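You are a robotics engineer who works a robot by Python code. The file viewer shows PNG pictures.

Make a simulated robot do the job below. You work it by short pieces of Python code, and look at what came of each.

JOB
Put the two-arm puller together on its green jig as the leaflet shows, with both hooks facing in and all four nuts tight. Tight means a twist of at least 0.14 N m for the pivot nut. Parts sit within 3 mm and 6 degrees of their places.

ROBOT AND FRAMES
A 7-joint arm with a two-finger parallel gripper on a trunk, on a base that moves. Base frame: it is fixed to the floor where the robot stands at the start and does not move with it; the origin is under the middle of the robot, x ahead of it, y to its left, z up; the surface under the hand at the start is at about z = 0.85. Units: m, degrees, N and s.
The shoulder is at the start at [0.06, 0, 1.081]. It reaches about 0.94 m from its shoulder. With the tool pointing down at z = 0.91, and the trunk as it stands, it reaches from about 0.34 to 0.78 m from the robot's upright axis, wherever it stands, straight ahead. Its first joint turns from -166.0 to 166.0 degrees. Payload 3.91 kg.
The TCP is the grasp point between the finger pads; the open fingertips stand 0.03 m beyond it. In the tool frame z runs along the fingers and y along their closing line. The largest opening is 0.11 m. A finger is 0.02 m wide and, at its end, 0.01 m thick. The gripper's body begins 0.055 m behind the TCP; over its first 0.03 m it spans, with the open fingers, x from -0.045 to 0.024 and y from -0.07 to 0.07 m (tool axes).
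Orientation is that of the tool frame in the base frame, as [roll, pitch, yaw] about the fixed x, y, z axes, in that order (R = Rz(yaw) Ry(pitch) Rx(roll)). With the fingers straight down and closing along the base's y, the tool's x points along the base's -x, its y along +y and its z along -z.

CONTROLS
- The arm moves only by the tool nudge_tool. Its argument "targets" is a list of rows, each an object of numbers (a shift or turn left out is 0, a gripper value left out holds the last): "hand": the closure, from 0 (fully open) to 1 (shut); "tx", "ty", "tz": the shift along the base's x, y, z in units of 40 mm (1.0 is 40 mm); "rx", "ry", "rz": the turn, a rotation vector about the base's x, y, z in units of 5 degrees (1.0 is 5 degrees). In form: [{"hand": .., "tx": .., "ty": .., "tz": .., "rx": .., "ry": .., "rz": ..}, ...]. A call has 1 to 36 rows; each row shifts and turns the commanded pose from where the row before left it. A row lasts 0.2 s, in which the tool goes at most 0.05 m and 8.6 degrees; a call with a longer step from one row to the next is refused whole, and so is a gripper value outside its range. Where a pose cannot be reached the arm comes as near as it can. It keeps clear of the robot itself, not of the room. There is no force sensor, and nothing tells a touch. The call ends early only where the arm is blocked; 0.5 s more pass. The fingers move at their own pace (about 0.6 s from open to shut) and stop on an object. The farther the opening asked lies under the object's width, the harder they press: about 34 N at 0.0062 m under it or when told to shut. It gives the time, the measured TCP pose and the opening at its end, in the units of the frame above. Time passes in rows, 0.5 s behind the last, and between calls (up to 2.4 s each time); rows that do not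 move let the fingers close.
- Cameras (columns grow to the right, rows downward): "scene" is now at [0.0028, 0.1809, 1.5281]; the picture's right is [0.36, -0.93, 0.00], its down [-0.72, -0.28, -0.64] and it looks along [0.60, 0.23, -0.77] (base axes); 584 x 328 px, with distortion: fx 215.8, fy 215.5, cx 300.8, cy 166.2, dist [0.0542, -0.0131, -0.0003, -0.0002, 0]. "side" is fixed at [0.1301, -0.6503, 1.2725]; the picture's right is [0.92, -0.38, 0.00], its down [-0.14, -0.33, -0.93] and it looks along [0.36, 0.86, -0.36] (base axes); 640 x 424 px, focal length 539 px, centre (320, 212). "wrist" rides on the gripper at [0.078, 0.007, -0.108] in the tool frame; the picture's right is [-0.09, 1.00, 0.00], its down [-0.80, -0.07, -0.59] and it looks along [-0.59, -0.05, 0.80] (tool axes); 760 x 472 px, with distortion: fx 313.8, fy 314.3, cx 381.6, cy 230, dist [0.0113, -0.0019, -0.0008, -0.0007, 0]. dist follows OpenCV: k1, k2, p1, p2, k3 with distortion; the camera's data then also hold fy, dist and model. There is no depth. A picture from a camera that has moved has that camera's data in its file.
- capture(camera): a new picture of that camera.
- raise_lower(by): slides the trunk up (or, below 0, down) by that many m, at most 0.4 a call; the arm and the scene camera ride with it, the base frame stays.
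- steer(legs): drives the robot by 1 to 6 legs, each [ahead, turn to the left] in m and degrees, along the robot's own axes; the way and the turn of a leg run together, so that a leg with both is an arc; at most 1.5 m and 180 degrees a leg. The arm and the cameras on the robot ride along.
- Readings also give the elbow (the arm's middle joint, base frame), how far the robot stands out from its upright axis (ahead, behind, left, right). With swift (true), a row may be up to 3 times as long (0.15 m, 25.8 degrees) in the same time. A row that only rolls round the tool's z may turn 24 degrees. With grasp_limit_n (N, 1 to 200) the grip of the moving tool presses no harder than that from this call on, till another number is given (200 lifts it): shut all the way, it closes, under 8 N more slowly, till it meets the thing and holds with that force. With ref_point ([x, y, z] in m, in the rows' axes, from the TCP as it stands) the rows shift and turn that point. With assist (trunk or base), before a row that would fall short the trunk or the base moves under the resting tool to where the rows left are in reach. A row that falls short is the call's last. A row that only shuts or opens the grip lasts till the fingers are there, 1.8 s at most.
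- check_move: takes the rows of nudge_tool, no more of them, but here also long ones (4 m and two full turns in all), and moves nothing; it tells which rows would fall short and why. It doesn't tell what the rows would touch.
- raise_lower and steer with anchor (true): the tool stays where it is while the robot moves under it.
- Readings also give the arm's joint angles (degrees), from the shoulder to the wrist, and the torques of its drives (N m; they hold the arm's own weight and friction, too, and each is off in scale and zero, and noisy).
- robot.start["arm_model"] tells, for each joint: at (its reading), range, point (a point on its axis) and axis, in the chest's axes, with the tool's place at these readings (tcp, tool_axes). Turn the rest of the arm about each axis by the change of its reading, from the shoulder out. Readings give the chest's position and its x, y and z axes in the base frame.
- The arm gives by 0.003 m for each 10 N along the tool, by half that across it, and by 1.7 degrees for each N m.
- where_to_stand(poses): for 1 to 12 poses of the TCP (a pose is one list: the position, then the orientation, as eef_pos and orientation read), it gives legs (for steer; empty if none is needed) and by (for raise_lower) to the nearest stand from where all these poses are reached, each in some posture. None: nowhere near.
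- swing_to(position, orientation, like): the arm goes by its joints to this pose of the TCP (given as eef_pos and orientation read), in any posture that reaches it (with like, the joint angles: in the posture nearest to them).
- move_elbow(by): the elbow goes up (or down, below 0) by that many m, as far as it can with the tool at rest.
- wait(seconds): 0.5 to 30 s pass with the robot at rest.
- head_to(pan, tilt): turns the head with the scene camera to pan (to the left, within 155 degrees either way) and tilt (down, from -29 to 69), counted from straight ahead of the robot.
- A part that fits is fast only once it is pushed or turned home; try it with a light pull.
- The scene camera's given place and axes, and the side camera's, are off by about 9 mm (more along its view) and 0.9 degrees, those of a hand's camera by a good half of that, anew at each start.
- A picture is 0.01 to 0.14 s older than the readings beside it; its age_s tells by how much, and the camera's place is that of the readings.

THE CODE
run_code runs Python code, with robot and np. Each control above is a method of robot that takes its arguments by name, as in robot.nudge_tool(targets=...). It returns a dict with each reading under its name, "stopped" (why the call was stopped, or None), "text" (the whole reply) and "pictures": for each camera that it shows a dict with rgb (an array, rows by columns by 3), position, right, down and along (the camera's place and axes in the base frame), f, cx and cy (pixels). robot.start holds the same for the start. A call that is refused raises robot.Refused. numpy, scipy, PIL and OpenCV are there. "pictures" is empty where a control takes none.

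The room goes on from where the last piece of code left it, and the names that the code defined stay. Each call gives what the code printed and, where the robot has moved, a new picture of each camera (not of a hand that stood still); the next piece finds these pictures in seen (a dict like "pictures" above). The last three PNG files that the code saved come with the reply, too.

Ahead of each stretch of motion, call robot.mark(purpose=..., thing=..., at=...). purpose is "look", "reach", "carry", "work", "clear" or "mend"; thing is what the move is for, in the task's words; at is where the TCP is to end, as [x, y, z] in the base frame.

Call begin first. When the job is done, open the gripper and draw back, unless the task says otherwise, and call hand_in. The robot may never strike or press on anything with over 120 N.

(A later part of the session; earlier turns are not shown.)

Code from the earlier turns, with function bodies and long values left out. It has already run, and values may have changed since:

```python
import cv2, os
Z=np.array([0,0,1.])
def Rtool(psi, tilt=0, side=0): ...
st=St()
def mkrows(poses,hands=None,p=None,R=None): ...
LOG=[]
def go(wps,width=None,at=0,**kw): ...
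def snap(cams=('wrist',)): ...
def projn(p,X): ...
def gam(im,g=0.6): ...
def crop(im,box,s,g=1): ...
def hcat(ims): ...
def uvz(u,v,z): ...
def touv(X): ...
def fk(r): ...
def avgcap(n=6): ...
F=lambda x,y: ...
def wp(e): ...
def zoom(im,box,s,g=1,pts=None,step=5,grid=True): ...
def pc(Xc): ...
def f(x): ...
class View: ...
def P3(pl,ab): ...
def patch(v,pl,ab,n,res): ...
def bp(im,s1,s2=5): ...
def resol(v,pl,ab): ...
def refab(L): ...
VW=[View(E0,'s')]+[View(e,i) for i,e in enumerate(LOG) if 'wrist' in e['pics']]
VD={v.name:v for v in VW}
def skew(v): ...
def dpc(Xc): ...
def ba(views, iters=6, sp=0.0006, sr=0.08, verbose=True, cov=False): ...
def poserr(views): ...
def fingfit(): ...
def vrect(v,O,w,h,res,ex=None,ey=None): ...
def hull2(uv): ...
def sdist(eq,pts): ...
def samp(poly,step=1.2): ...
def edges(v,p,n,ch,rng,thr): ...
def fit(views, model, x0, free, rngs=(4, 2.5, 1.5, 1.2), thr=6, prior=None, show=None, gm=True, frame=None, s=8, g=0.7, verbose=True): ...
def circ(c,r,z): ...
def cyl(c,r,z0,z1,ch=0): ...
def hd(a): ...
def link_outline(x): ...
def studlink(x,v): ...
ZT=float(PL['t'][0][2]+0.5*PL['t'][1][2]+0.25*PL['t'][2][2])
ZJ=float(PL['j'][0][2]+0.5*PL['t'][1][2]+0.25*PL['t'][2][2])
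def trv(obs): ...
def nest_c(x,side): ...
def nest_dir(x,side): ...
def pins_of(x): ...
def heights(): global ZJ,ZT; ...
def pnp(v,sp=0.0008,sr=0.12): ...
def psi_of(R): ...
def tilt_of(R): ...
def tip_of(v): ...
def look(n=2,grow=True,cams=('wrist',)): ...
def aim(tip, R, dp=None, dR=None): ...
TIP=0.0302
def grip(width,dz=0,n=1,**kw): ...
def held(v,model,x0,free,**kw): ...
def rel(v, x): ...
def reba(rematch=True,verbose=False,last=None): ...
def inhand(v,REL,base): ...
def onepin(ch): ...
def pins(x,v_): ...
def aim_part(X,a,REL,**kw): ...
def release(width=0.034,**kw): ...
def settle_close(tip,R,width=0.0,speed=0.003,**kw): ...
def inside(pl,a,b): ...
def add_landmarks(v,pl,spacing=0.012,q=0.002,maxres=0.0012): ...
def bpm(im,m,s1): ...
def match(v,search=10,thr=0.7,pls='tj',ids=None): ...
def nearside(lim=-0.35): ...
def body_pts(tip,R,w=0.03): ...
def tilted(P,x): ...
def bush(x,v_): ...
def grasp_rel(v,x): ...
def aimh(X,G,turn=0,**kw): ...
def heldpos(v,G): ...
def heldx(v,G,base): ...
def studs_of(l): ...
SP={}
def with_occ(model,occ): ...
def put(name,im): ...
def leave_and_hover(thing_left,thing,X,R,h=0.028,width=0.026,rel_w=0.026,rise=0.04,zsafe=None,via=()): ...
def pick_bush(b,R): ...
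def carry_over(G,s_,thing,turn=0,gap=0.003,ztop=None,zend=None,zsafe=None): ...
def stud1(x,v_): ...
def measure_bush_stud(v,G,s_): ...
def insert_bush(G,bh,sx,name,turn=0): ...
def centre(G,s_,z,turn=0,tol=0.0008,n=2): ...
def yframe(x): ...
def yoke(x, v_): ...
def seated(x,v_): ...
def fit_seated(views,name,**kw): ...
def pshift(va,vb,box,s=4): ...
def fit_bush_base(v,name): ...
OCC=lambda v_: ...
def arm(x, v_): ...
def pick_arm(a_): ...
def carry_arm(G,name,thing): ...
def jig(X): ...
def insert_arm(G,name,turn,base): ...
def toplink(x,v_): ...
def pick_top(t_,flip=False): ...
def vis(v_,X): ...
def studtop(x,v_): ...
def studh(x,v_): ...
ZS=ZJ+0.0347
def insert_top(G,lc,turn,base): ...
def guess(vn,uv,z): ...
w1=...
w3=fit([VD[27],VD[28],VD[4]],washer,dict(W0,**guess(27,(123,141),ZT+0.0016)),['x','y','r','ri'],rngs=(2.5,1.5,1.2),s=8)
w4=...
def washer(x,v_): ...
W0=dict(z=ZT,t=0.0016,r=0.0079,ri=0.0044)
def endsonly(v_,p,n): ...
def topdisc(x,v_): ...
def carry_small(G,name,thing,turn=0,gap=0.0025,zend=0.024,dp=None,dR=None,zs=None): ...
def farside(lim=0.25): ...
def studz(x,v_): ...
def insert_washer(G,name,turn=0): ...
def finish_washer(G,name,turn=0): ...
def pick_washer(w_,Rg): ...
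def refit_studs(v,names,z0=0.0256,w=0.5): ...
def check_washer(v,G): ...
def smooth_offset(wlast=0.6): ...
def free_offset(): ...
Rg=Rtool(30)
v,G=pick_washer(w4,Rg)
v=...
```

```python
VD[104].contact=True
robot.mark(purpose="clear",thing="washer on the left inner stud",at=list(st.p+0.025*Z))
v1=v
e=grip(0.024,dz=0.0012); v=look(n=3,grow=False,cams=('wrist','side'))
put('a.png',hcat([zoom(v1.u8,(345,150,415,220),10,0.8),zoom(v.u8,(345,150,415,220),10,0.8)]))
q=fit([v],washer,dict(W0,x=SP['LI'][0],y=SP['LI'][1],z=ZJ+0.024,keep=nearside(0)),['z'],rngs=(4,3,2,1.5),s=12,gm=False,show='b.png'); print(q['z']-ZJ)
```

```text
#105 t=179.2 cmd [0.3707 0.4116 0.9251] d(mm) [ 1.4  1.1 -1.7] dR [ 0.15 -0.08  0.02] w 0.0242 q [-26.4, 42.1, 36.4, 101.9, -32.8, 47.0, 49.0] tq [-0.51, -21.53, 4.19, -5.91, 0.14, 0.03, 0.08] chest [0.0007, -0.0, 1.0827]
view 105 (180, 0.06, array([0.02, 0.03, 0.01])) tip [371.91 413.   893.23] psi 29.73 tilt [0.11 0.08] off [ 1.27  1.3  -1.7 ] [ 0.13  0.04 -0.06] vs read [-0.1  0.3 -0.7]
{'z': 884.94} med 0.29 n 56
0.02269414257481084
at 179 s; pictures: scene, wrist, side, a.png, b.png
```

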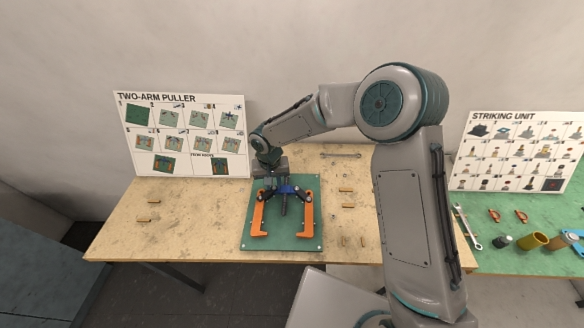

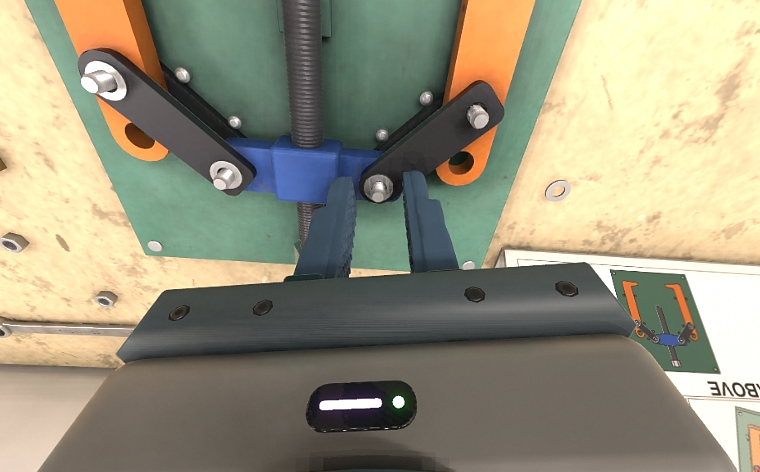

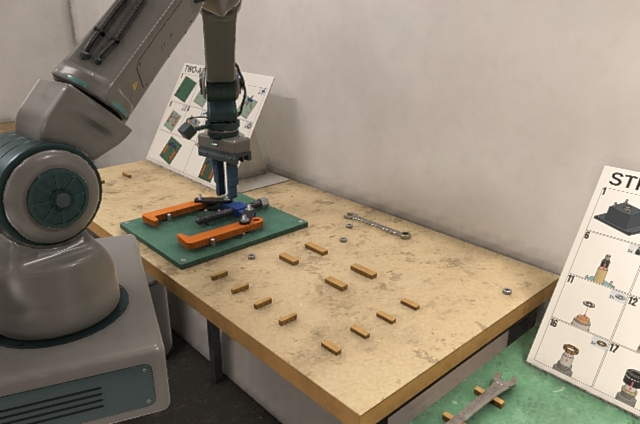

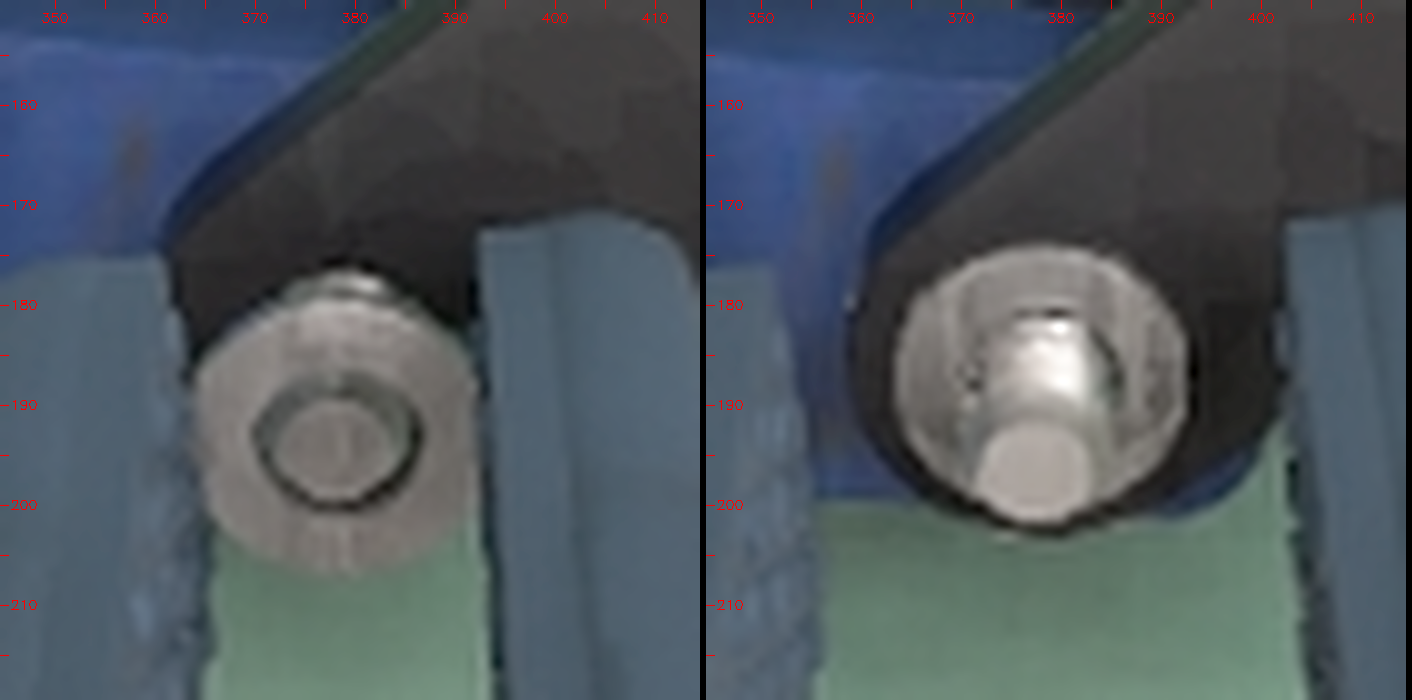

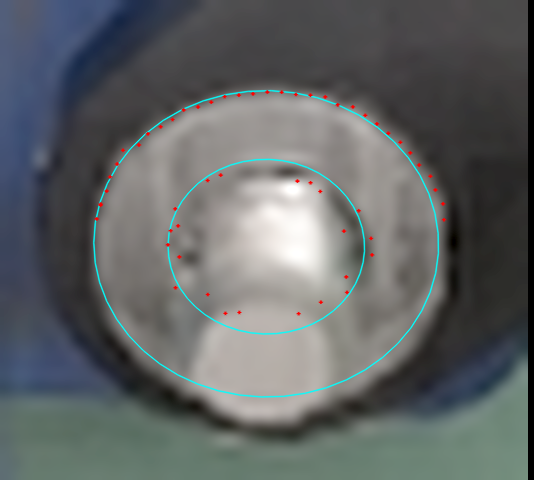

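```python
refit_studs(v,('LI','LO','RI','RO'))
def hover_to(thing,X,R,h=0.014,width=0.025,rise=0.02,zs=0.905):
    v=st.v; t0_=tip_of(v); X=np.array(X,float)
    robot.mark(purpose="reach",thing=thing,at=list(X-TIP*R.apply([0,0,1])))
    up_=t0_.copy(); up_[2]=max(t0_[2]+rise,zs+0.008); ov=X.copy(); ov[2]=max(zs,X[2]+h+0.012)
    go([aim(up_,v.R),aim(ov,R),aim(X+h*Z,R)+(0.025,)],blend=0.02,width=width,at=1.2); return look(n=3)
st.dp=free_offset()
v=hover_to("fourth washer",(w1['x'],w1['y'],ZT),Rg)
v,G=pick_washer(w1,Rg)
if G and v.w>0.013 and G['rms']<0.4:
    v=carry_small(G,'LO',"washer, onto the left outer stud",dp=free_offset())
    if check_washer(v,G)<0.4:
        v=insert_washer(G,'LO'); check_washer(v,G)
```

```text
LI [374.35 413.34] moved [-0.05 -0.31] 0.32 29
LO [319.92 439.31] moved [-0.06 -0.11] 0.14 38
RI [400.43 338.48] moved [ 0.01 -0.03] 0.2 37
RO [375.21 283.89] moved [ 0.24 -0.08] 0.17 52
#106 t=181.1 cmd [0.3425 0.5318 0.8959] d(mm) [ 1.9  1.6 -1.4] dR [0.03 0.21 0.14] w 0.0242 q [-41.3, 54.8, 34.2, 80.7, -33.9, 55.1, 53.6] tq [-0.36, -26.57, 4.3, -5.61, 0.09, -0.14, 0.15] chest [0.0007, -0.0001, 1.0823]
view 106 (129, 0.07, array([0.01, 0.02, 0.02])) tip [344.89 533.71 864.72] psi 30.21 tilt [-0.1   0.17] off [ 2.48  1.96 -0.99] [0.03 0.21 0.15] vs read [-0.4  0.7 -0.3]
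{'x': 344.18, 'y': 533.15} med 0.12 n 112
view 107 (130, 0.08, array([0.01, 0.02, 0.02])) tip [342.36 532.63 850.13] psi 29.70 tilt [ 0.1  -0.29] off [ 0.51  1.39 -0.18] [ 0.13 -0.08 -0.14] vs read [-0.1  0.5  0.2]
tip over bench -0.08919112619110159
view 108 (132, 0.07, array([0.01, 0.02, 0.02])) tip [343.02 532.9  850.11] psi 29.64 tilt [ 0.04 -0.09] off [ 1.27  1.69 -0.2 ] [ 0.07  0.11 -0.21] vs read [-0.7  0.7 -0.2]
{'x': 344.3, 'y': 533.6} med 0.23 n 94
in hand [-1.4539 -0.026  -0.1049] 0.0144
#109 t=184.9 cmd [0.3167 0.4372 0.9309] d(mm) [ 1.3  1.3 -0.9] dR [-0.01  0.07 -0.15] w 0.0143 q [-31.9, 40.6, 37.5, 103.7, -32.9, 47.0, 56.2] tq [-0.21, -21.55, 3.88, -5.77, 0.12, -0.14, 0.07] chest [-0.0, 0.0005, 1.0802]
view 109 (236, 0.05, array([0.02, 0.02, 0.02])) tip [317.93 438.32 899.67] psi 29.67 tilt [ 0.04 -0.09] off [ 1.2   1.15 -1.05] [ 0.07  0.12 -0.17] vs read [-0.1 -0.2  0.6]
hover [-0.7448 -0.3495  2.8385]
slip 0.10 0.36
view 110 (242, 0.05, array([0.02, 0.02, 0.02])) tip [318.02 438.67 898.55] psi 29.67 tilt [ 0.06 -0.1 ] off [ 0.67  1.17 -0.87] [ 0.08  0.11 -0.14] vs read [-0.5 -0.   0.3]
centred [-0.647   0.      0.3131]
#111 t=186.7 cmd [0.3177 0.4375 0.9236] d(mm) [ 1.8  1.4 -0.4] dR [ 0.    0.07 -0.08] w 0.0143 q [-32.3, 41.3, 36.9, 103.6, -33.4, 46.3, 56.5] tq [-0.37, -21.57, 3.89, -5.21, 0.03, -0.17, 0.15] chest [-0.0001, 0.0006, 1.0802]
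view 111 (223, 0.06, array([0.02, 0.02, 0.02])) tip [319.03 438.95 892.44] psi 29.68 tilt [ 0.04 -0.12] off [ 1.25  1.47 -0.97] [ 0.08  0.09 -0.1 ] vs read [-0.4 -0.3 -0.4]
started [0.3639 0.2805 0.1021]
slip 0.11 0.32
at 187 s; pictures: scene, wrist, side, a.png
```

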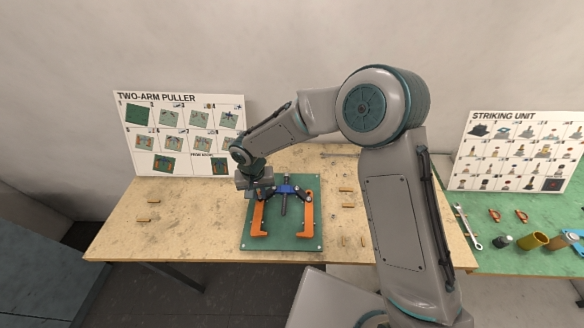

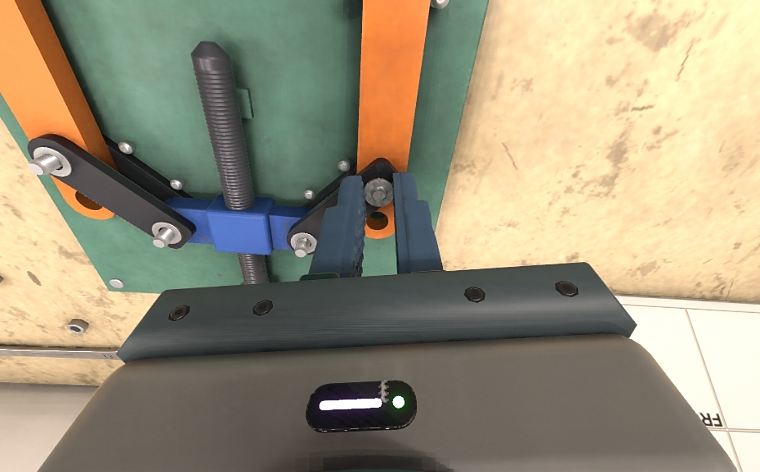

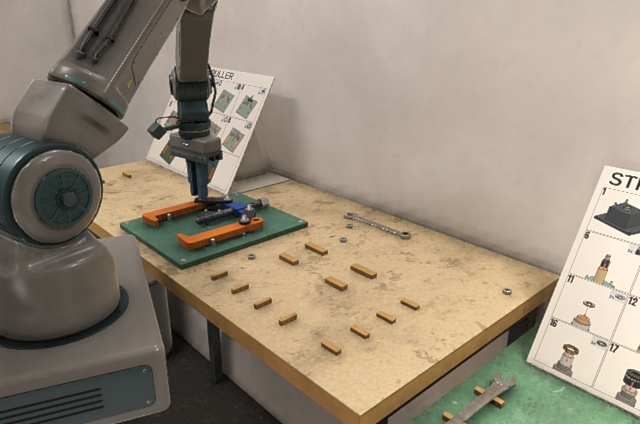

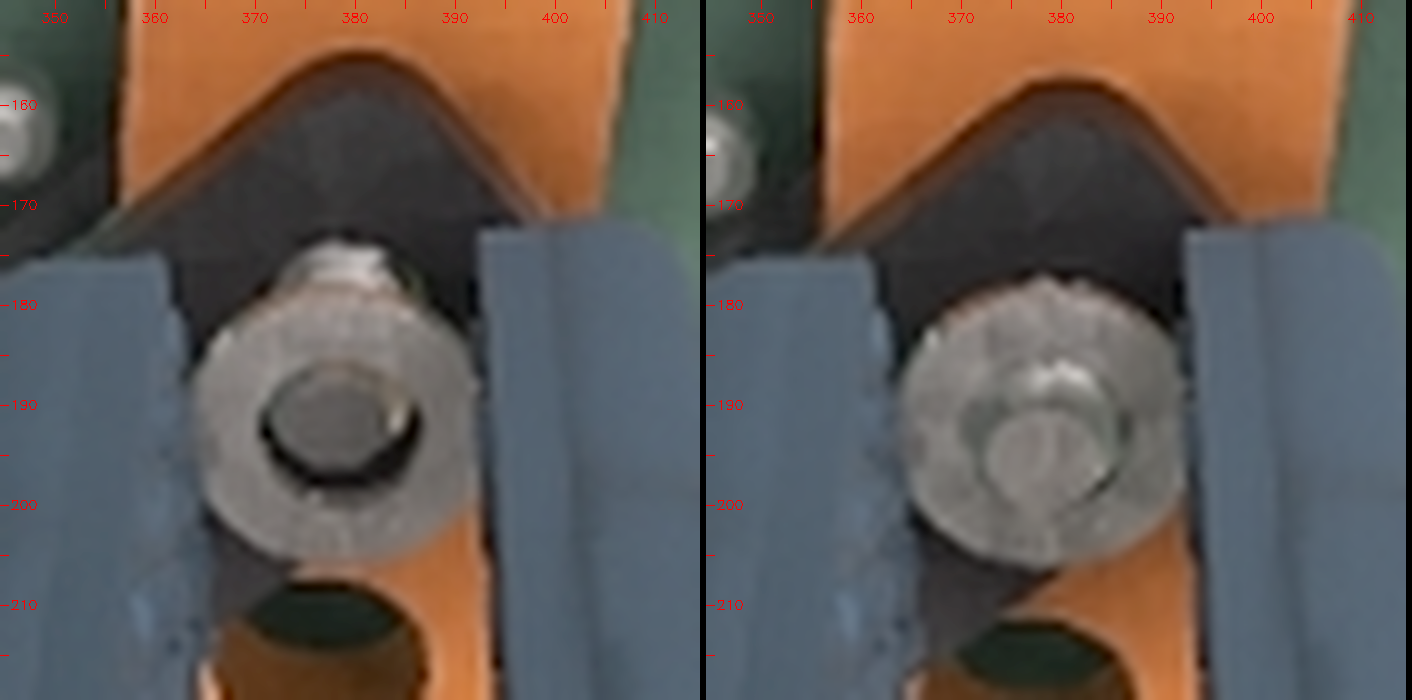

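```python
finish_washer(G,'LO'); st.dp=free_offset()
A_=[];b_=[]
for w_ in VW:
    if isinstance(w_.name,int) and w_.name>8:
        A_.append(np.c_[w_.R.as_matrix()[:,:2],np.eye(3)[:,:2]][:2]); b_.append((w_.p-w_.p0)[:2])
A_=np.vstack(A_);b_=np.concatenate(b_); x_=np.linalg.lstsq(A_,b_,rcond=None)[0]; print('my origin off the read TCP (tool x,y), base shift',x_*1000,np.std(b_-A_@x_)*1000,np.sqrt(np.diag(np.linalg.inv(A_.T@A_)))*np.std(b_-A_@x_)*1000)
def hexpts(x,z,shrink=0):
    R_=(x['af']/2)/np.cos(np.pi/6); P=[]
    for k in range(6):
        for da in (-2.5,2.5): P.append((R_-0.00012-shrink)*hd(x['a']+60*k+da)[:2])
    P=np.array(P); return np.c_[P+[x['x'],x['y']],np.full(len(P),z)]
def nut(x,v_):
    # a: direction of a corner
    z=x['z'];h=x['h']; c=(x['x'],x['y']); rr=x['af']/2-0.0002
    body=np.vstack([hexpts(x,z+0.0005),hexpts(x,z+h-0.0005),circ(c,rr,z),circ(c,rr,z+h)])
    return [(circ(c,x['ri'],z+h),'any',None,'thru'),(body,'any',x.get('keep'))]
N0=dict(z=ZT,h=0.0068,af=0.013,ri=0.004)
def fit_nut(views,x0,free=('x','y','a'),**kw):
    best=None
    for a0 in (0,20,40):
        q=fit(views,nut,dict(x0,a=x0.get('a',0)+a0),['x','y','a'],rngs=(3,2,1.5),verbose=False,**kw)
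        if best is None or q['_rms']/q['_n']<best['_rms']/best['_n']: best=q
    return fit(views,nut,best,list(free),rngs=(1.5,1.2),**kw)
n1=fit_nut([VD[45],VD[68],VD[41],VD[87]],dict(N0,**guess(45,(201,122),ZT+0.004)),free=('x','y','a','h','af','ri'),s=10)
n2=fit_nut([VD[27],VD[33],VD[79],VD[82]],dict(N0,**guess(27,(280,132),ZT+0.004)),free=('x','y','a','h','af','ri'),s=10)
n3=fit_nut([VD[7],VD[33],VD[79],VD[12]],dict(N0,**guess(7,(57,129),ZT+0.004)),free=('x','y','a','h','af','ri'),s=10)
n4=fit_nut([VD[33],VD['s']],dict(N0,**guess(33,(141,270),ZT+0.004)),free=('x','y','a'),s=10,gm=False)
put('a.png',n1['_im']);put('b.png',n2['_im']);put('c.png',hcat([n3['_im'],n4['_im']]))
for q in (n1,n2,n3,n4): print(touv(np.array([q['x'],q['y'],0])),q['a']%60)
```

```text
view 112 (209, 0.05, array([0.02, 0.02, 0.02])) tip [318.16 438.88 886.26] psi 29.72 tilt [ 0.04 -0.15] off [ 0.59  1.56 -1.24] [ 0.08  0.04 -0.03] vs read [-0.3  0.3  0.4]
down [-0.507   0.209   0.1236]
my origin off the read TCP (tool x,y), base shift [0.2644 0.0071 0.1705 0.1374] 0.3674294729838702 [0.0672 0.0665 0.0671 0.066 ]
{'x': 360.5, 'y': 191.0, 'a': 20.4, 'h': 6.25, 'af': 0.01, 'ri': 4.4} med 0.21 n 405
{'x': 544.74, 'y': 195.09, 'a': 34.01, 'h': 6.4, 'af': 0.01, 'ri': 4.32} med 0.21 n 475
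{'x': 585.76, 'y': 253.14, 'a': 51.74, 'h': 6.35, 'af': 0.01, 'ri': 4.25} med 0.19 n 385
{'x': 700.29, 'y': -83.42, 'a': 31.67} med 0.25 n 110
[0.4039 0.0576 0.    ] 20.396834458011398
[ 0.5786 -0.001   0.    ] 34.00979767297783
[0.6369 0.0398 0.    ] 51.743734741041706
[ 0.6306 -0.3157  0.    ] 31.67327511906379
at 188 s; pictures: scene, wrist, side, a.png, b.png, c.png
```

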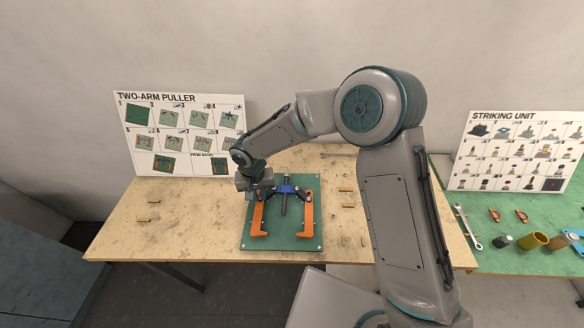

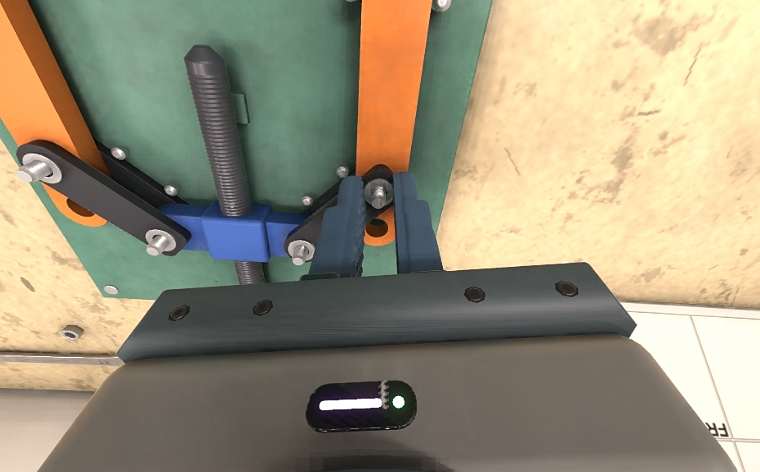

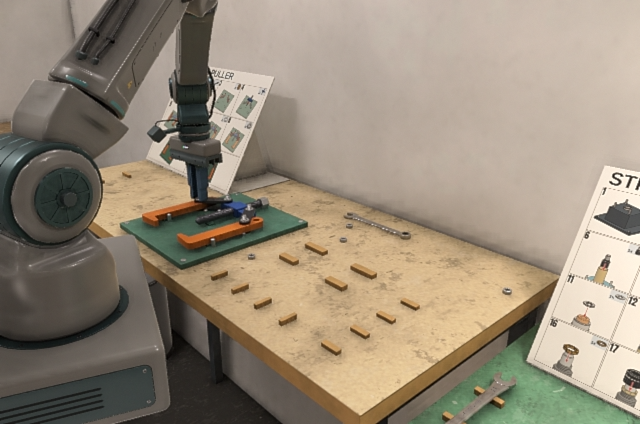

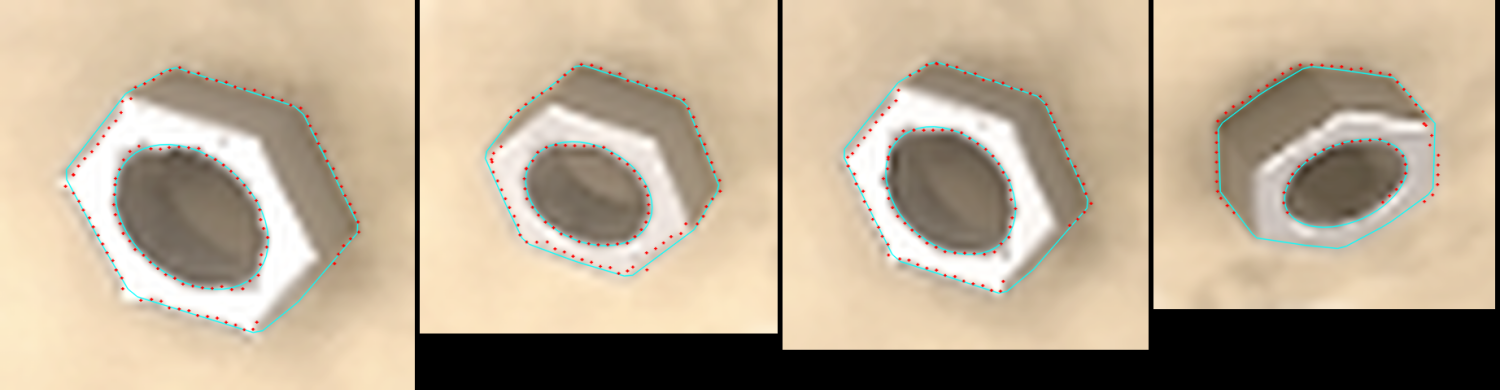

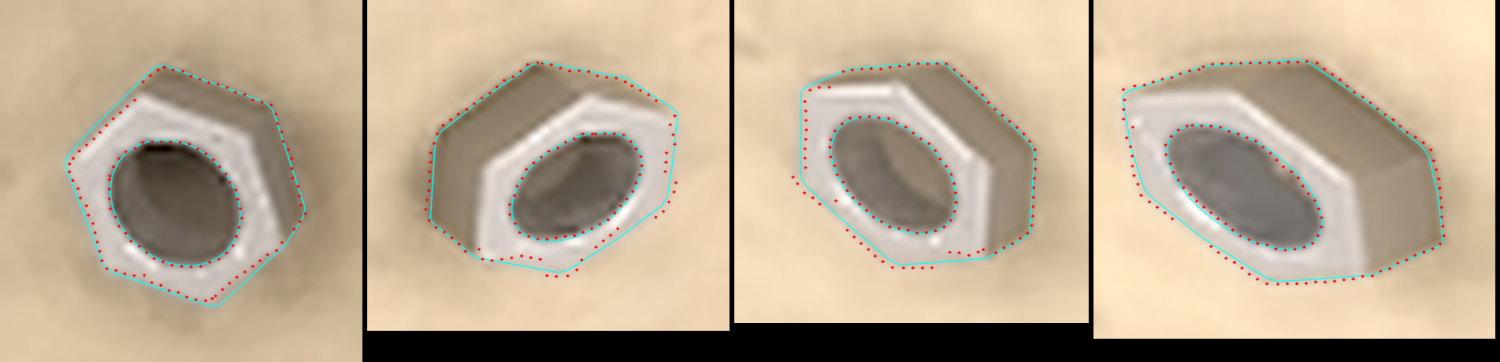

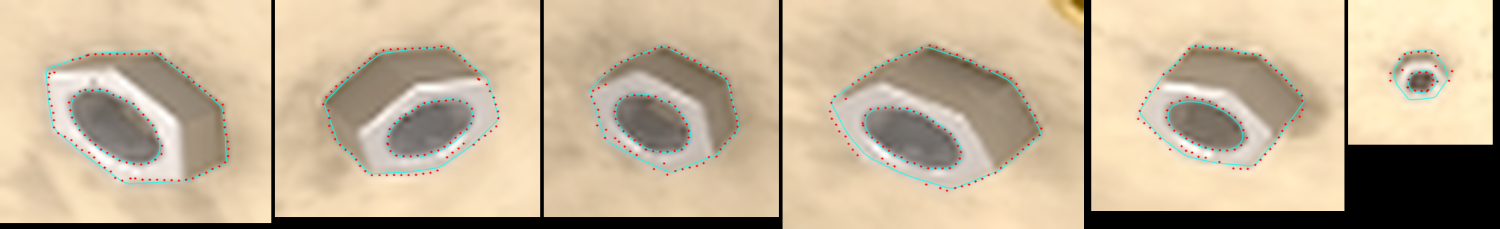

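```python
N0=dict(z=ZT,h=0.0065,af=0.013,ri=0.0043)
AX=np.array([-0.00026,0,0])   # roll axis in my tool frame
def pick_nut(n_,psi,**kw):
    v=st.v; n_=fit([v],nut,dict(N0,x=n_['x'],y=n_['y'],a=n_['a']),['x','y','a'],rngs=(3,2,1.5,1.2),s=12,gm=False)
    if n_['_rms']>0.4: put('a.png',n_['_im']); return None,None,None
    psi=psi+((n_['a']-psi+30)%60-30); Rg=Rtool(psi); smooth_offset(0.8)
    tip=np.array([n_['x'],n_['y'],ZT+0.0016])-Rg.apply(AX)
    go([aim(tip+0.0015*Z,Rg)+(0.006,)],quiet=True); v=look(n=2,grow=False); smooth_offset(0.6)
    settle_close(tip,Rg,grasp_limit_n=200,quiet=True); v=look(n=3,grow=False)
    nh=fit([v],nut,dict(n_,keep=endsonly),['x','y'],rngs=(3,2,1.5,1.2),s=12,gm=False)
    G=grasp_rel(v,nh); G['R']=Rtool(psi_of(v.R)); G['im']=hcat([n_['_im'],nh['_im']]); G['rms']=nh['_rms']; print('in hand',G['d']*1000,v.w)
    return v,G,nh
Rg=Rtool(140.4)
print(robot.check_move(targets=mkrows([aim(np.array([n1['x'],n1['y'],0.9]),Rtool(85)),aim(np.array([n1['x'],n1['y'],0.852]),Rg),aim(SP['RO']+0.9*Z,Rtool(215))]))['text'])
v=leave_and_hover("washer on the left outer stud","first nut",(n1['x'],n1['y'],ZT),Rg,h=0.016,width=0.024,rel_w=0.024,rise=0.022,zsafe=0.908)
v,G,nh=pick_nut(n1,140.4)
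if G: put('a.png',G['im'])
```

```text
every row is in reach
#114 t=192.5 cmd [0.3595 0.1897 0.8974] d(mm) [ 1.1  1.7 -2.3] dR [0.08 0.04 0.07] w 0.0244 q [17.9, 41.2, 60.0, 134.0, -61.3, 40.6, -51.6] tq [-0.9, -16.2, 5.05, -3.57, 0.14, 0.04, 0.15] chest [-0.0001, 0.0006, 1.0802]
view 114 (106, 0.14, array([0.02, 0.02, 0.04])) tip [361.24 190.79 865.04] psi 140.43 tilt [ 0.02 -0.05] off [ 1.75  1.04 -2.13] [ 0.1  -0.01  0.01] vs read [ 0.5 -0.4 -0.2]
{'x': 360.82, 'y': 190.78, 'a': 19.13} med 0.19 n 111
view 115 (127, 0.12, array([0.01, 0.01, 0.02])) tip [360.52 189.83 853.55] psi 139.00 tilt [ 0.02 -0.04] off [ 1.24  0.26 -1.9 ] [ 0.12 -0.05 -0.12] vs read [ 0.1 -0.6  0.2]
view 116 (128, 0.11, array([0.01, 0.01, 0.02])) tip [361.5  190.68 852.24] psi 139.03 tilt [ 0.01 -0.05] off [ 1.91  0.64 -1.56] [ 0.12 -0.1  -0.22] vs read [ 0.8 -0.7 -0.3]
{'x': 361.09, 'y': 191.05} med 0.21 n 71
in hand [-0.5536 -0.0072  2.0275] 0.0122
at 195 s; pictures: scene, wrist, side, a.png
```

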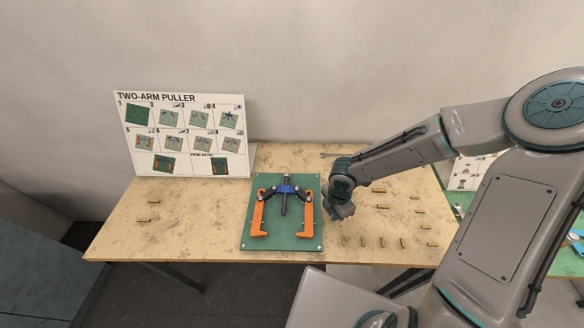

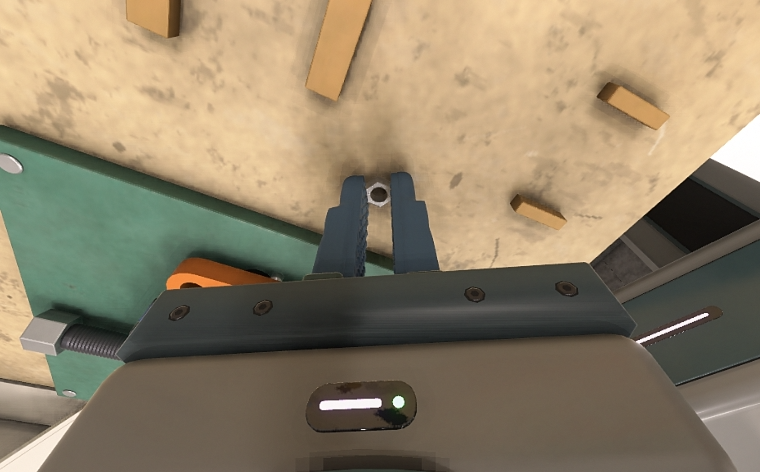

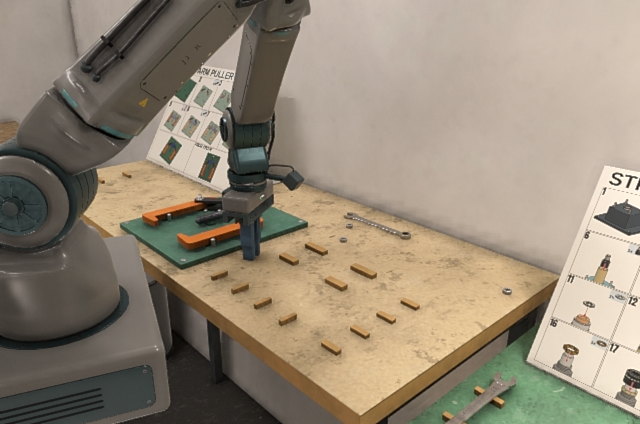

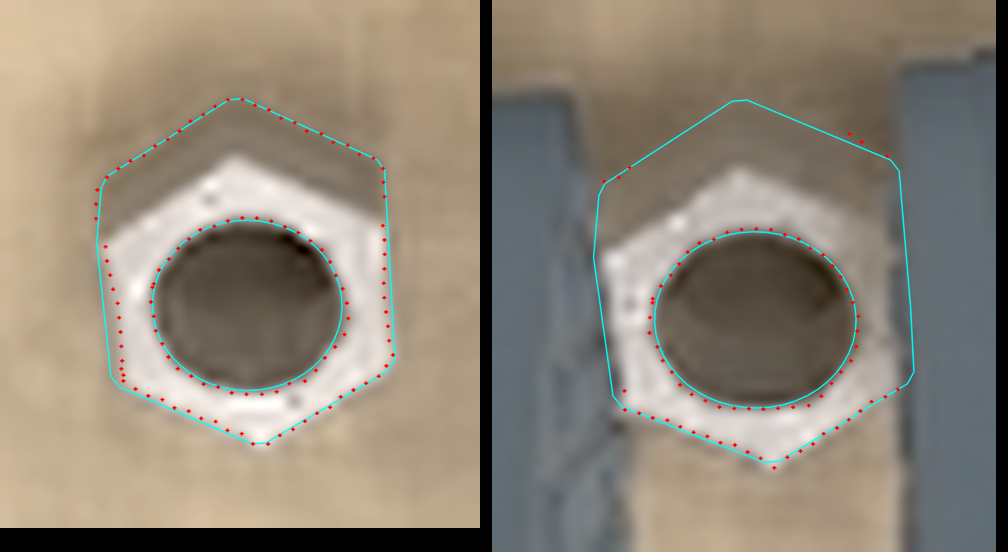

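```python
turn=220-psi_of(G['R'])
v=carry_small(G,'RO',"nut, onto the right outer stud",turn=turn,zend=0.033,dp=free_offset())
def check_nut(v,G,base):
    h=heldx(v,G,base); nh=fit([v],nut,dict(h,keep=endsonly),['x','y'],rngs=(2,1.5,1.2),s=12,gm=False,verbose=False); d=v.R.inv().apply([nh['x']-h['x'],nh['y']-h['y'],0])*1000; print('nut shift in hand',d.round(2),round(nh['_rms'],2)); return nh
check_nut(v,G,nh)
put('a.png',zoom(v.u8,(345,150,415,220),12,0.8))
print(LOG[-1]['r']['text'])
```

```text
#117 t=198.0 cmd [0.3739 0.2836 0.9335] d(mm) [ 1.   2.1 -3. ] dR [-0.16 -0.07 -0.12] w 0.0121 q [12.5, 56.7, 75.6, 120.6, -65.6, 63.1, -122.4] tq [-0.44, -18.19, 7.91, -3.38, 0.02, -0.15, 0.13] chest [0.0005, -0.0005, 1.0822]
view 117 (156, 0.07, array([0.03, 0.02, 0.03])) tip [375.48 285.4  900.62] psi -139.86 tilt [-0.29  0.01] off [ 1.6   1.92 -2.72] [-0.17 -0.09 -0.08] vs read [ 0.3  0.3 -0.5]
hover [-0.038   1.1089  1.6499]
nut shift in hand [-0.03 -0.21 -0.  ] 0.34
t: 198.0
eef_pos: [0.3749, 0.2857, 0.9305]
orientation: [179.8, 0.2, 40.1]
width: 0.0121
joint angles: [12.5, 56.7, 75.6, 120.6, -65.6, 63.1, -122.4]
joint torques: [-0.44, -18.19, 7.91, -3.38, 0.02, -0.15, 0.13]
elbow: [0.3833, -0.0357, 1.2792]
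joints allow a turn about the tool's z of: [360.0, -50.0]
trunk travel left (down, up): [-0.526, 0.084]
robot x, y, heading: [-0.0072, 0.0042, 0.1]
stands out: [0.466, 0.25, 0.354, 0.258]
chest position: [0.0005, -0.0005, 1.0822]
chest axes: [[1.0, 0.0, -0.0002], [0.0, 1.0, -0.0001], [0.0002, 0.0001, 1.0]]
head pan, tilt: [21.3, 50.2]
at 198 s; pictures: scene, wrist, side, a.png
```

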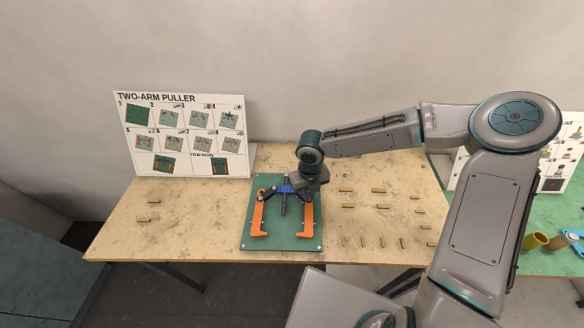

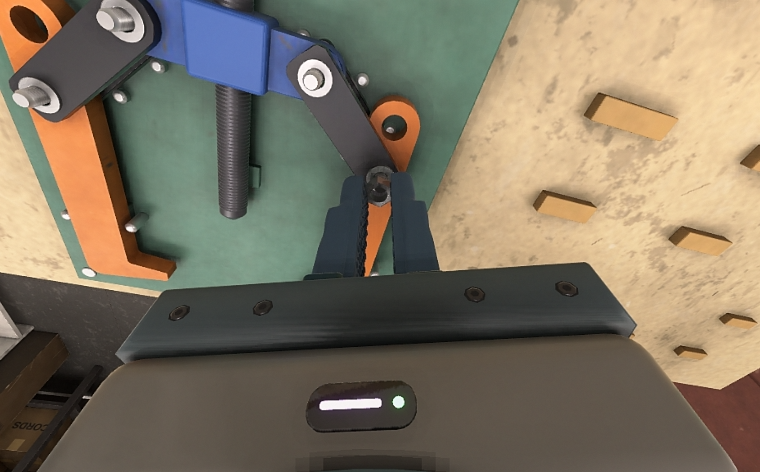

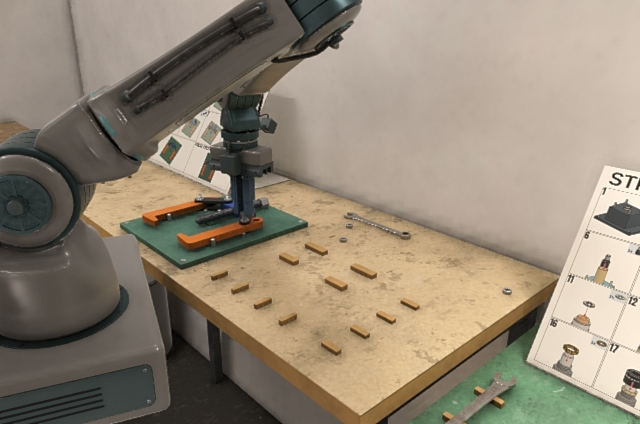

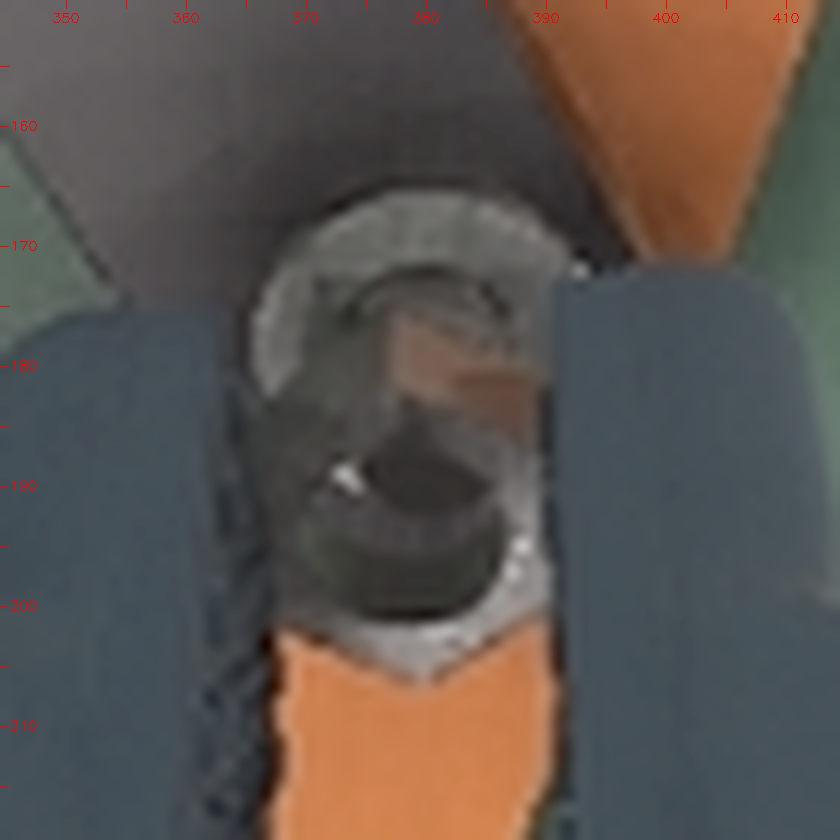

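```python
import inspect
print(N0,AX); print(LOG[-1]['r']['text'])
print({k:v_ for k,v_ in G.items() if k!='im'},turn,nh.keys())
v=st.v
put('a.png',zoom(v.e['avg'],(300,170,470,330),5))
```

```text
{'z': 0.8502146567675519, 'h': 0.0065, 'af': 0.013, 'ri': 0.0043} [-0.0003  0.      0.    ]
t: 198.0
eef_pos: [0.3749, 0.2857, 0.9305]
orientation: [179.8, 0.2, 40.1]
width: 0.0121
joint angles: [12.5, 56.7, 75.6, 120.6, -65.6, 63.1, -122.4]
joint torques: [-0.44, -18.19, 7.91, -3.38, 0.02, -0.15, 0.13]
elbow: [0.3833, -0.0357, 1.2792]
joints allow a turn about the tool's z of: [360.0, -50.0]
trunk travel left (down, up): [-0.526, 0.084]
robot x, y, heading: [-0.0072, 0.0042, 0.1]
stands out: [0.466, 0.25, 0.354, 0.258]
chest position: [0.0005, -0.0005, 1.0822]
chest axes: [[1.0, 0.0, -0.0002], [0.0, 1.0, -0.0001], [0.0002, 0.0001, 1.0]]
head pan, tilt: [21.3, 50.2]
{'d': array([-0.0006, -0.    ,  0.002 ]), 'R': Rotation.from_matrix(array([[ 0.755 , -0.6557,  0.    ],
                            [-0.6557, -0.755 ,  0.    ],
                            [-0.    ,  0.    , -1.    ]])), 'a': 19.12752819793862, 'rms': 0.21383685999148838} 80.97457950555511 dict_keys(['z', 'h', 'af', 'ri', 'x', 'y', 'a', '_rms', '_n', '_im', 'keep'])
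at 198 s; pictures: a.png
```

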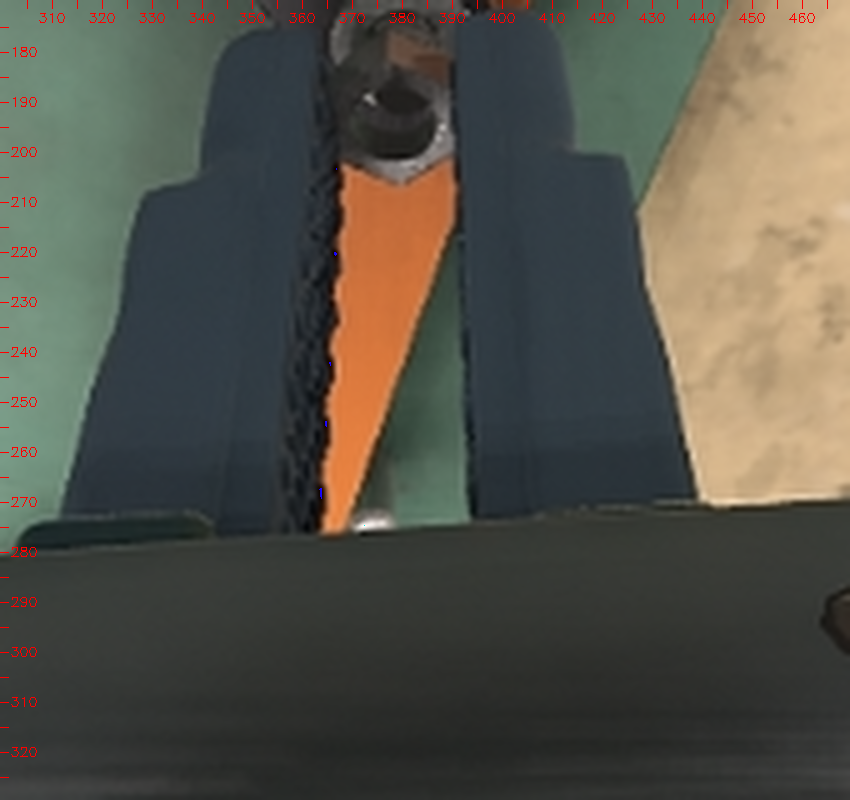

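```python
e=snap(('scene','side'))
v=st.v
put('a.png',np.clip(v.e['avg'],0,255).astype(np.uint8))
put('b.png',zoom(v.e['avg'],(330,120,430,220),10,0.7))
put('c.png',hcat([cv2.resize(e['pics']['side']['rgb'],None,fx=1.5,fy=1.5),cv2.resize(e['pics']['scene']['rgb'],None,fx=1.5,fy=1.5)]))
print((heldpos(v,G)-SP['RO']-ZS*Z)*1000,SP)
```

```text
code7:15: RuntimeWarning: invalid value encountered in power
  def gam(im,g=0.6): return (255*(im/255.)**g).astype(np.uint8)
code7:15: RuntimeWarning: invalid value encountered in cast
  def gam(im,g=0.6): return (255*(im/255.)**g).astype(np.uint8)
[-0.038   1.1089  1.6499] {'LO': array([0.3199, 0.4394, 0.    ]), 'LI': array([0.3744, 0.4135, 0.    ]), 'RI': array([0.4004, 0.3385, 0.    ]), 'RO': array([0.3751, 0.2839, 0.    ]), 'LIb': array([0.3743, 0.4136, 0.    ]), 'RIb': array([0.4002, 0.3389, 0.    ]), 'LOb': array([0.3204, 0.4398, 0.    ]), 'ROb': array([0.3752, 0.2844, 0.    ]), 'LOn': array([0.32  , 0.4397, 0.    ]), 'LIn': array([0.3744, 0.4133, 0.    ]), 'RIn': array([0.4002, 0.3379, 0.    ]), 'ROn': array([0.375 , 0.2837, 0.    ])}
at 198 s; pictures: a.png, b.png, c.png
```

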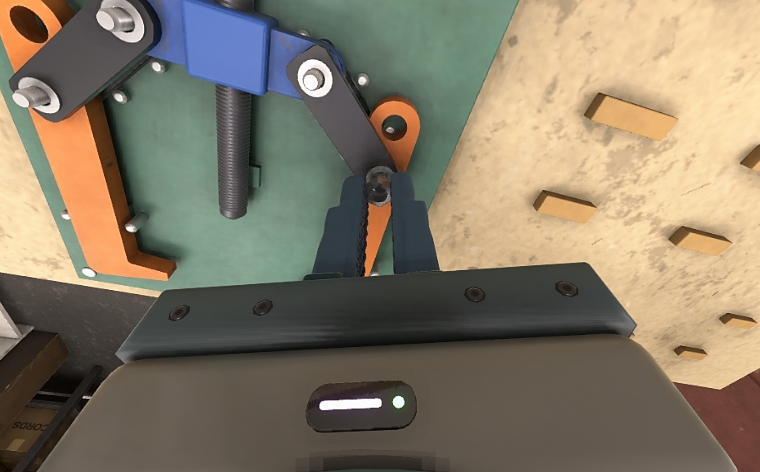

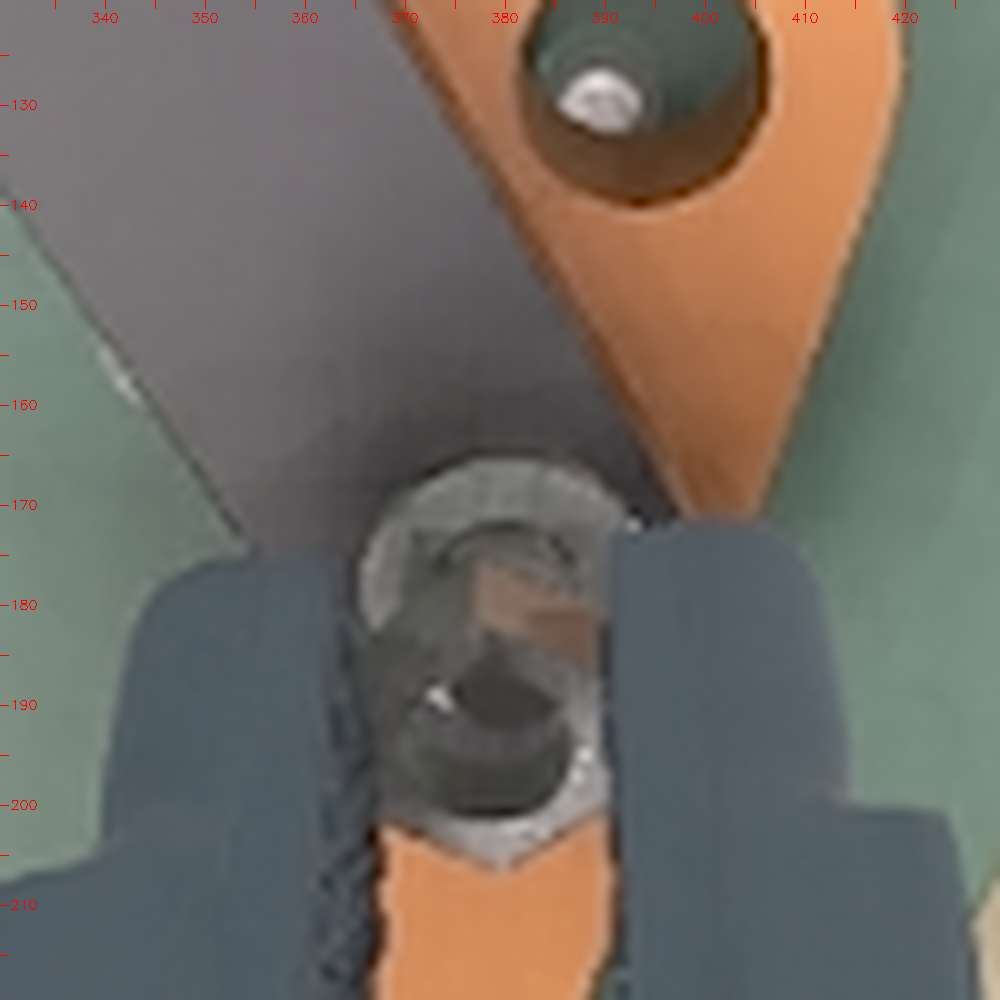

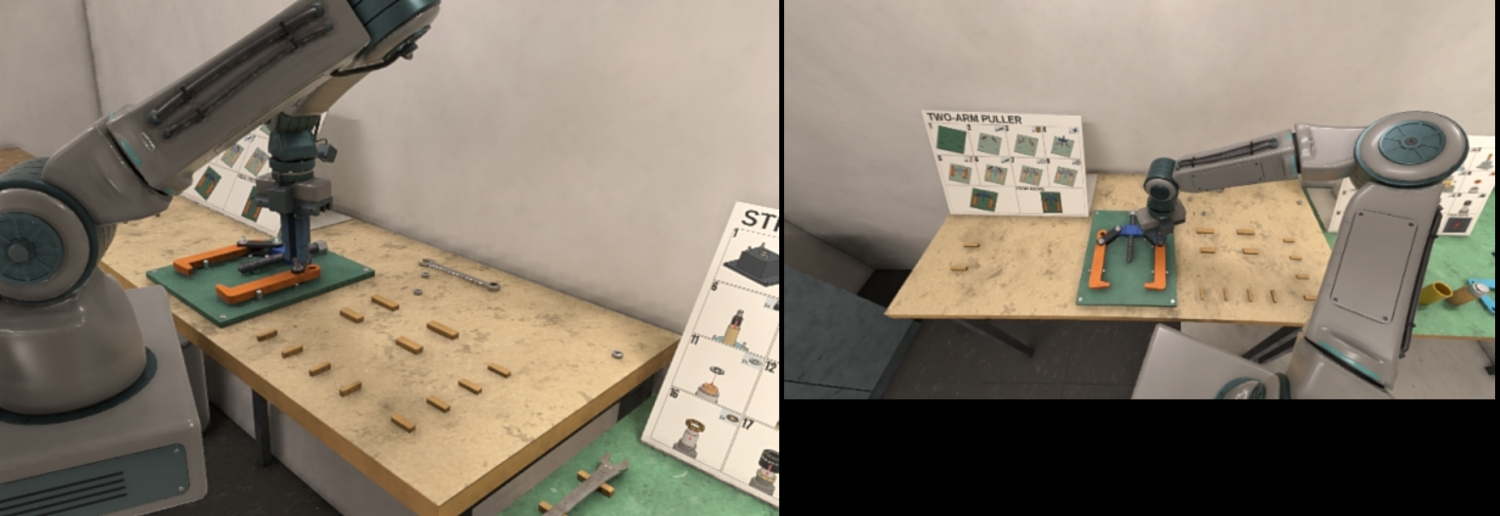

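```python
s_=SP['RO']
robot.mark(purpose="carry",thing="nut",at=list(aimh(s_+(ZS-0.002)*Z,G,turn)[0]))
go([aimh(s_+(ZS+0.0008)*Z,G,turn)+(0.002,)],quiet=True); v=look(n=3,grow=False); print((heldpos(v,G)-s_-ZS*Z)*1000, LOG[-1]['r']['joint torques'] if 'joint torques' in LOG[-1]['r'] else LOG[-1]['r'].keys())
```

```text
view 118 (167, 0.08, array([0.03, 0.02, 0.03])) tip [374.9  284.11 900.6 ] psi -139.87 tilt [0.22 0.16] off [ 1.07  1.64 -1.89] [0.05 0.06 0.05] vs read [ 0.2  0.  -0.5]
[-0.6191 -0.1663  1.6297] [-0.43, -17.73, 7.73, -3.55, 0.08, 0.0, 0.11]
at 199 s; pictures: scene, wrist, side
```

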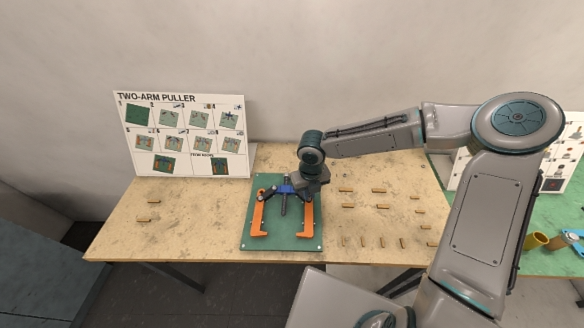

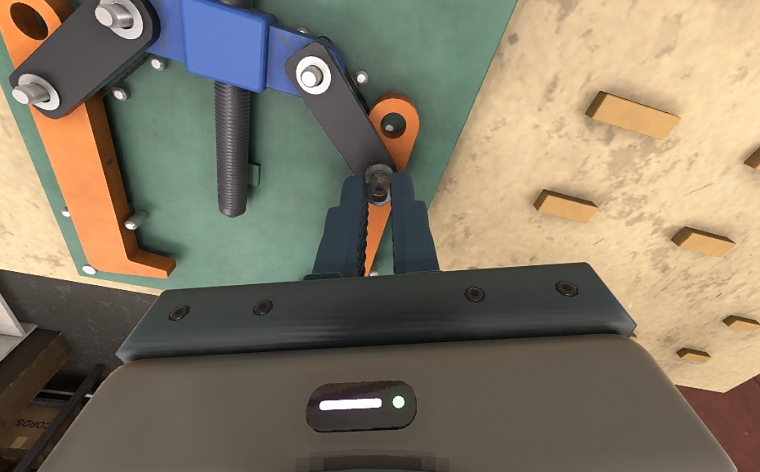

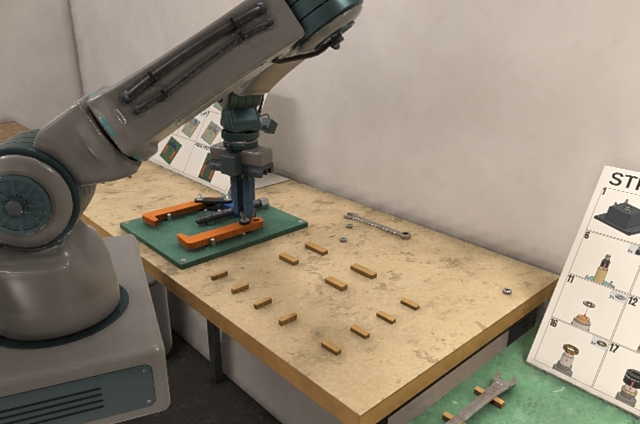

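```python
smooth_offset(0.6); print(st.dp*1000)
go([aimh(s_+(ZS-0.002)*Z,G,turn)+(0.0015,)],quiet=True); v=look(n=3,grow=False); v.contact=True
def tq(): return LOG[-1]['r']['joint torques']
print((heldpos(v,G)-s_-ZS*Z)*1000, tq(), LOG[-1]['r']['width'])
nh2=check_nut(v,G,nh); put('a.png',hcat([nh2['_im'],zoom(v.u8,(340,140,420,220),8,0.7)]))
```

```text
[ 1.279   1.7498 -2.2186]
view 119 (164, 0.08, array([0.03, 0.02, 0.03])) tip [375.48 283.98 896.97] psi -139.86 tilt [-0.31  0.  ] off [ 1.24  1.61 -2.21] [-0.27  0.07  0.19] vs read [ 0.3  0.7 -0.3]
[-0.0356 -0.3182 -1.9929] [-0.85, -18.82, 7.8, -3.79, 0.14, -0.01, 0.2] 0.0121
nut shift in hand [-0.05 -0.25 -0.  ] 0.43
at 200 s; pictures: scene, wrist, side, a.png
```

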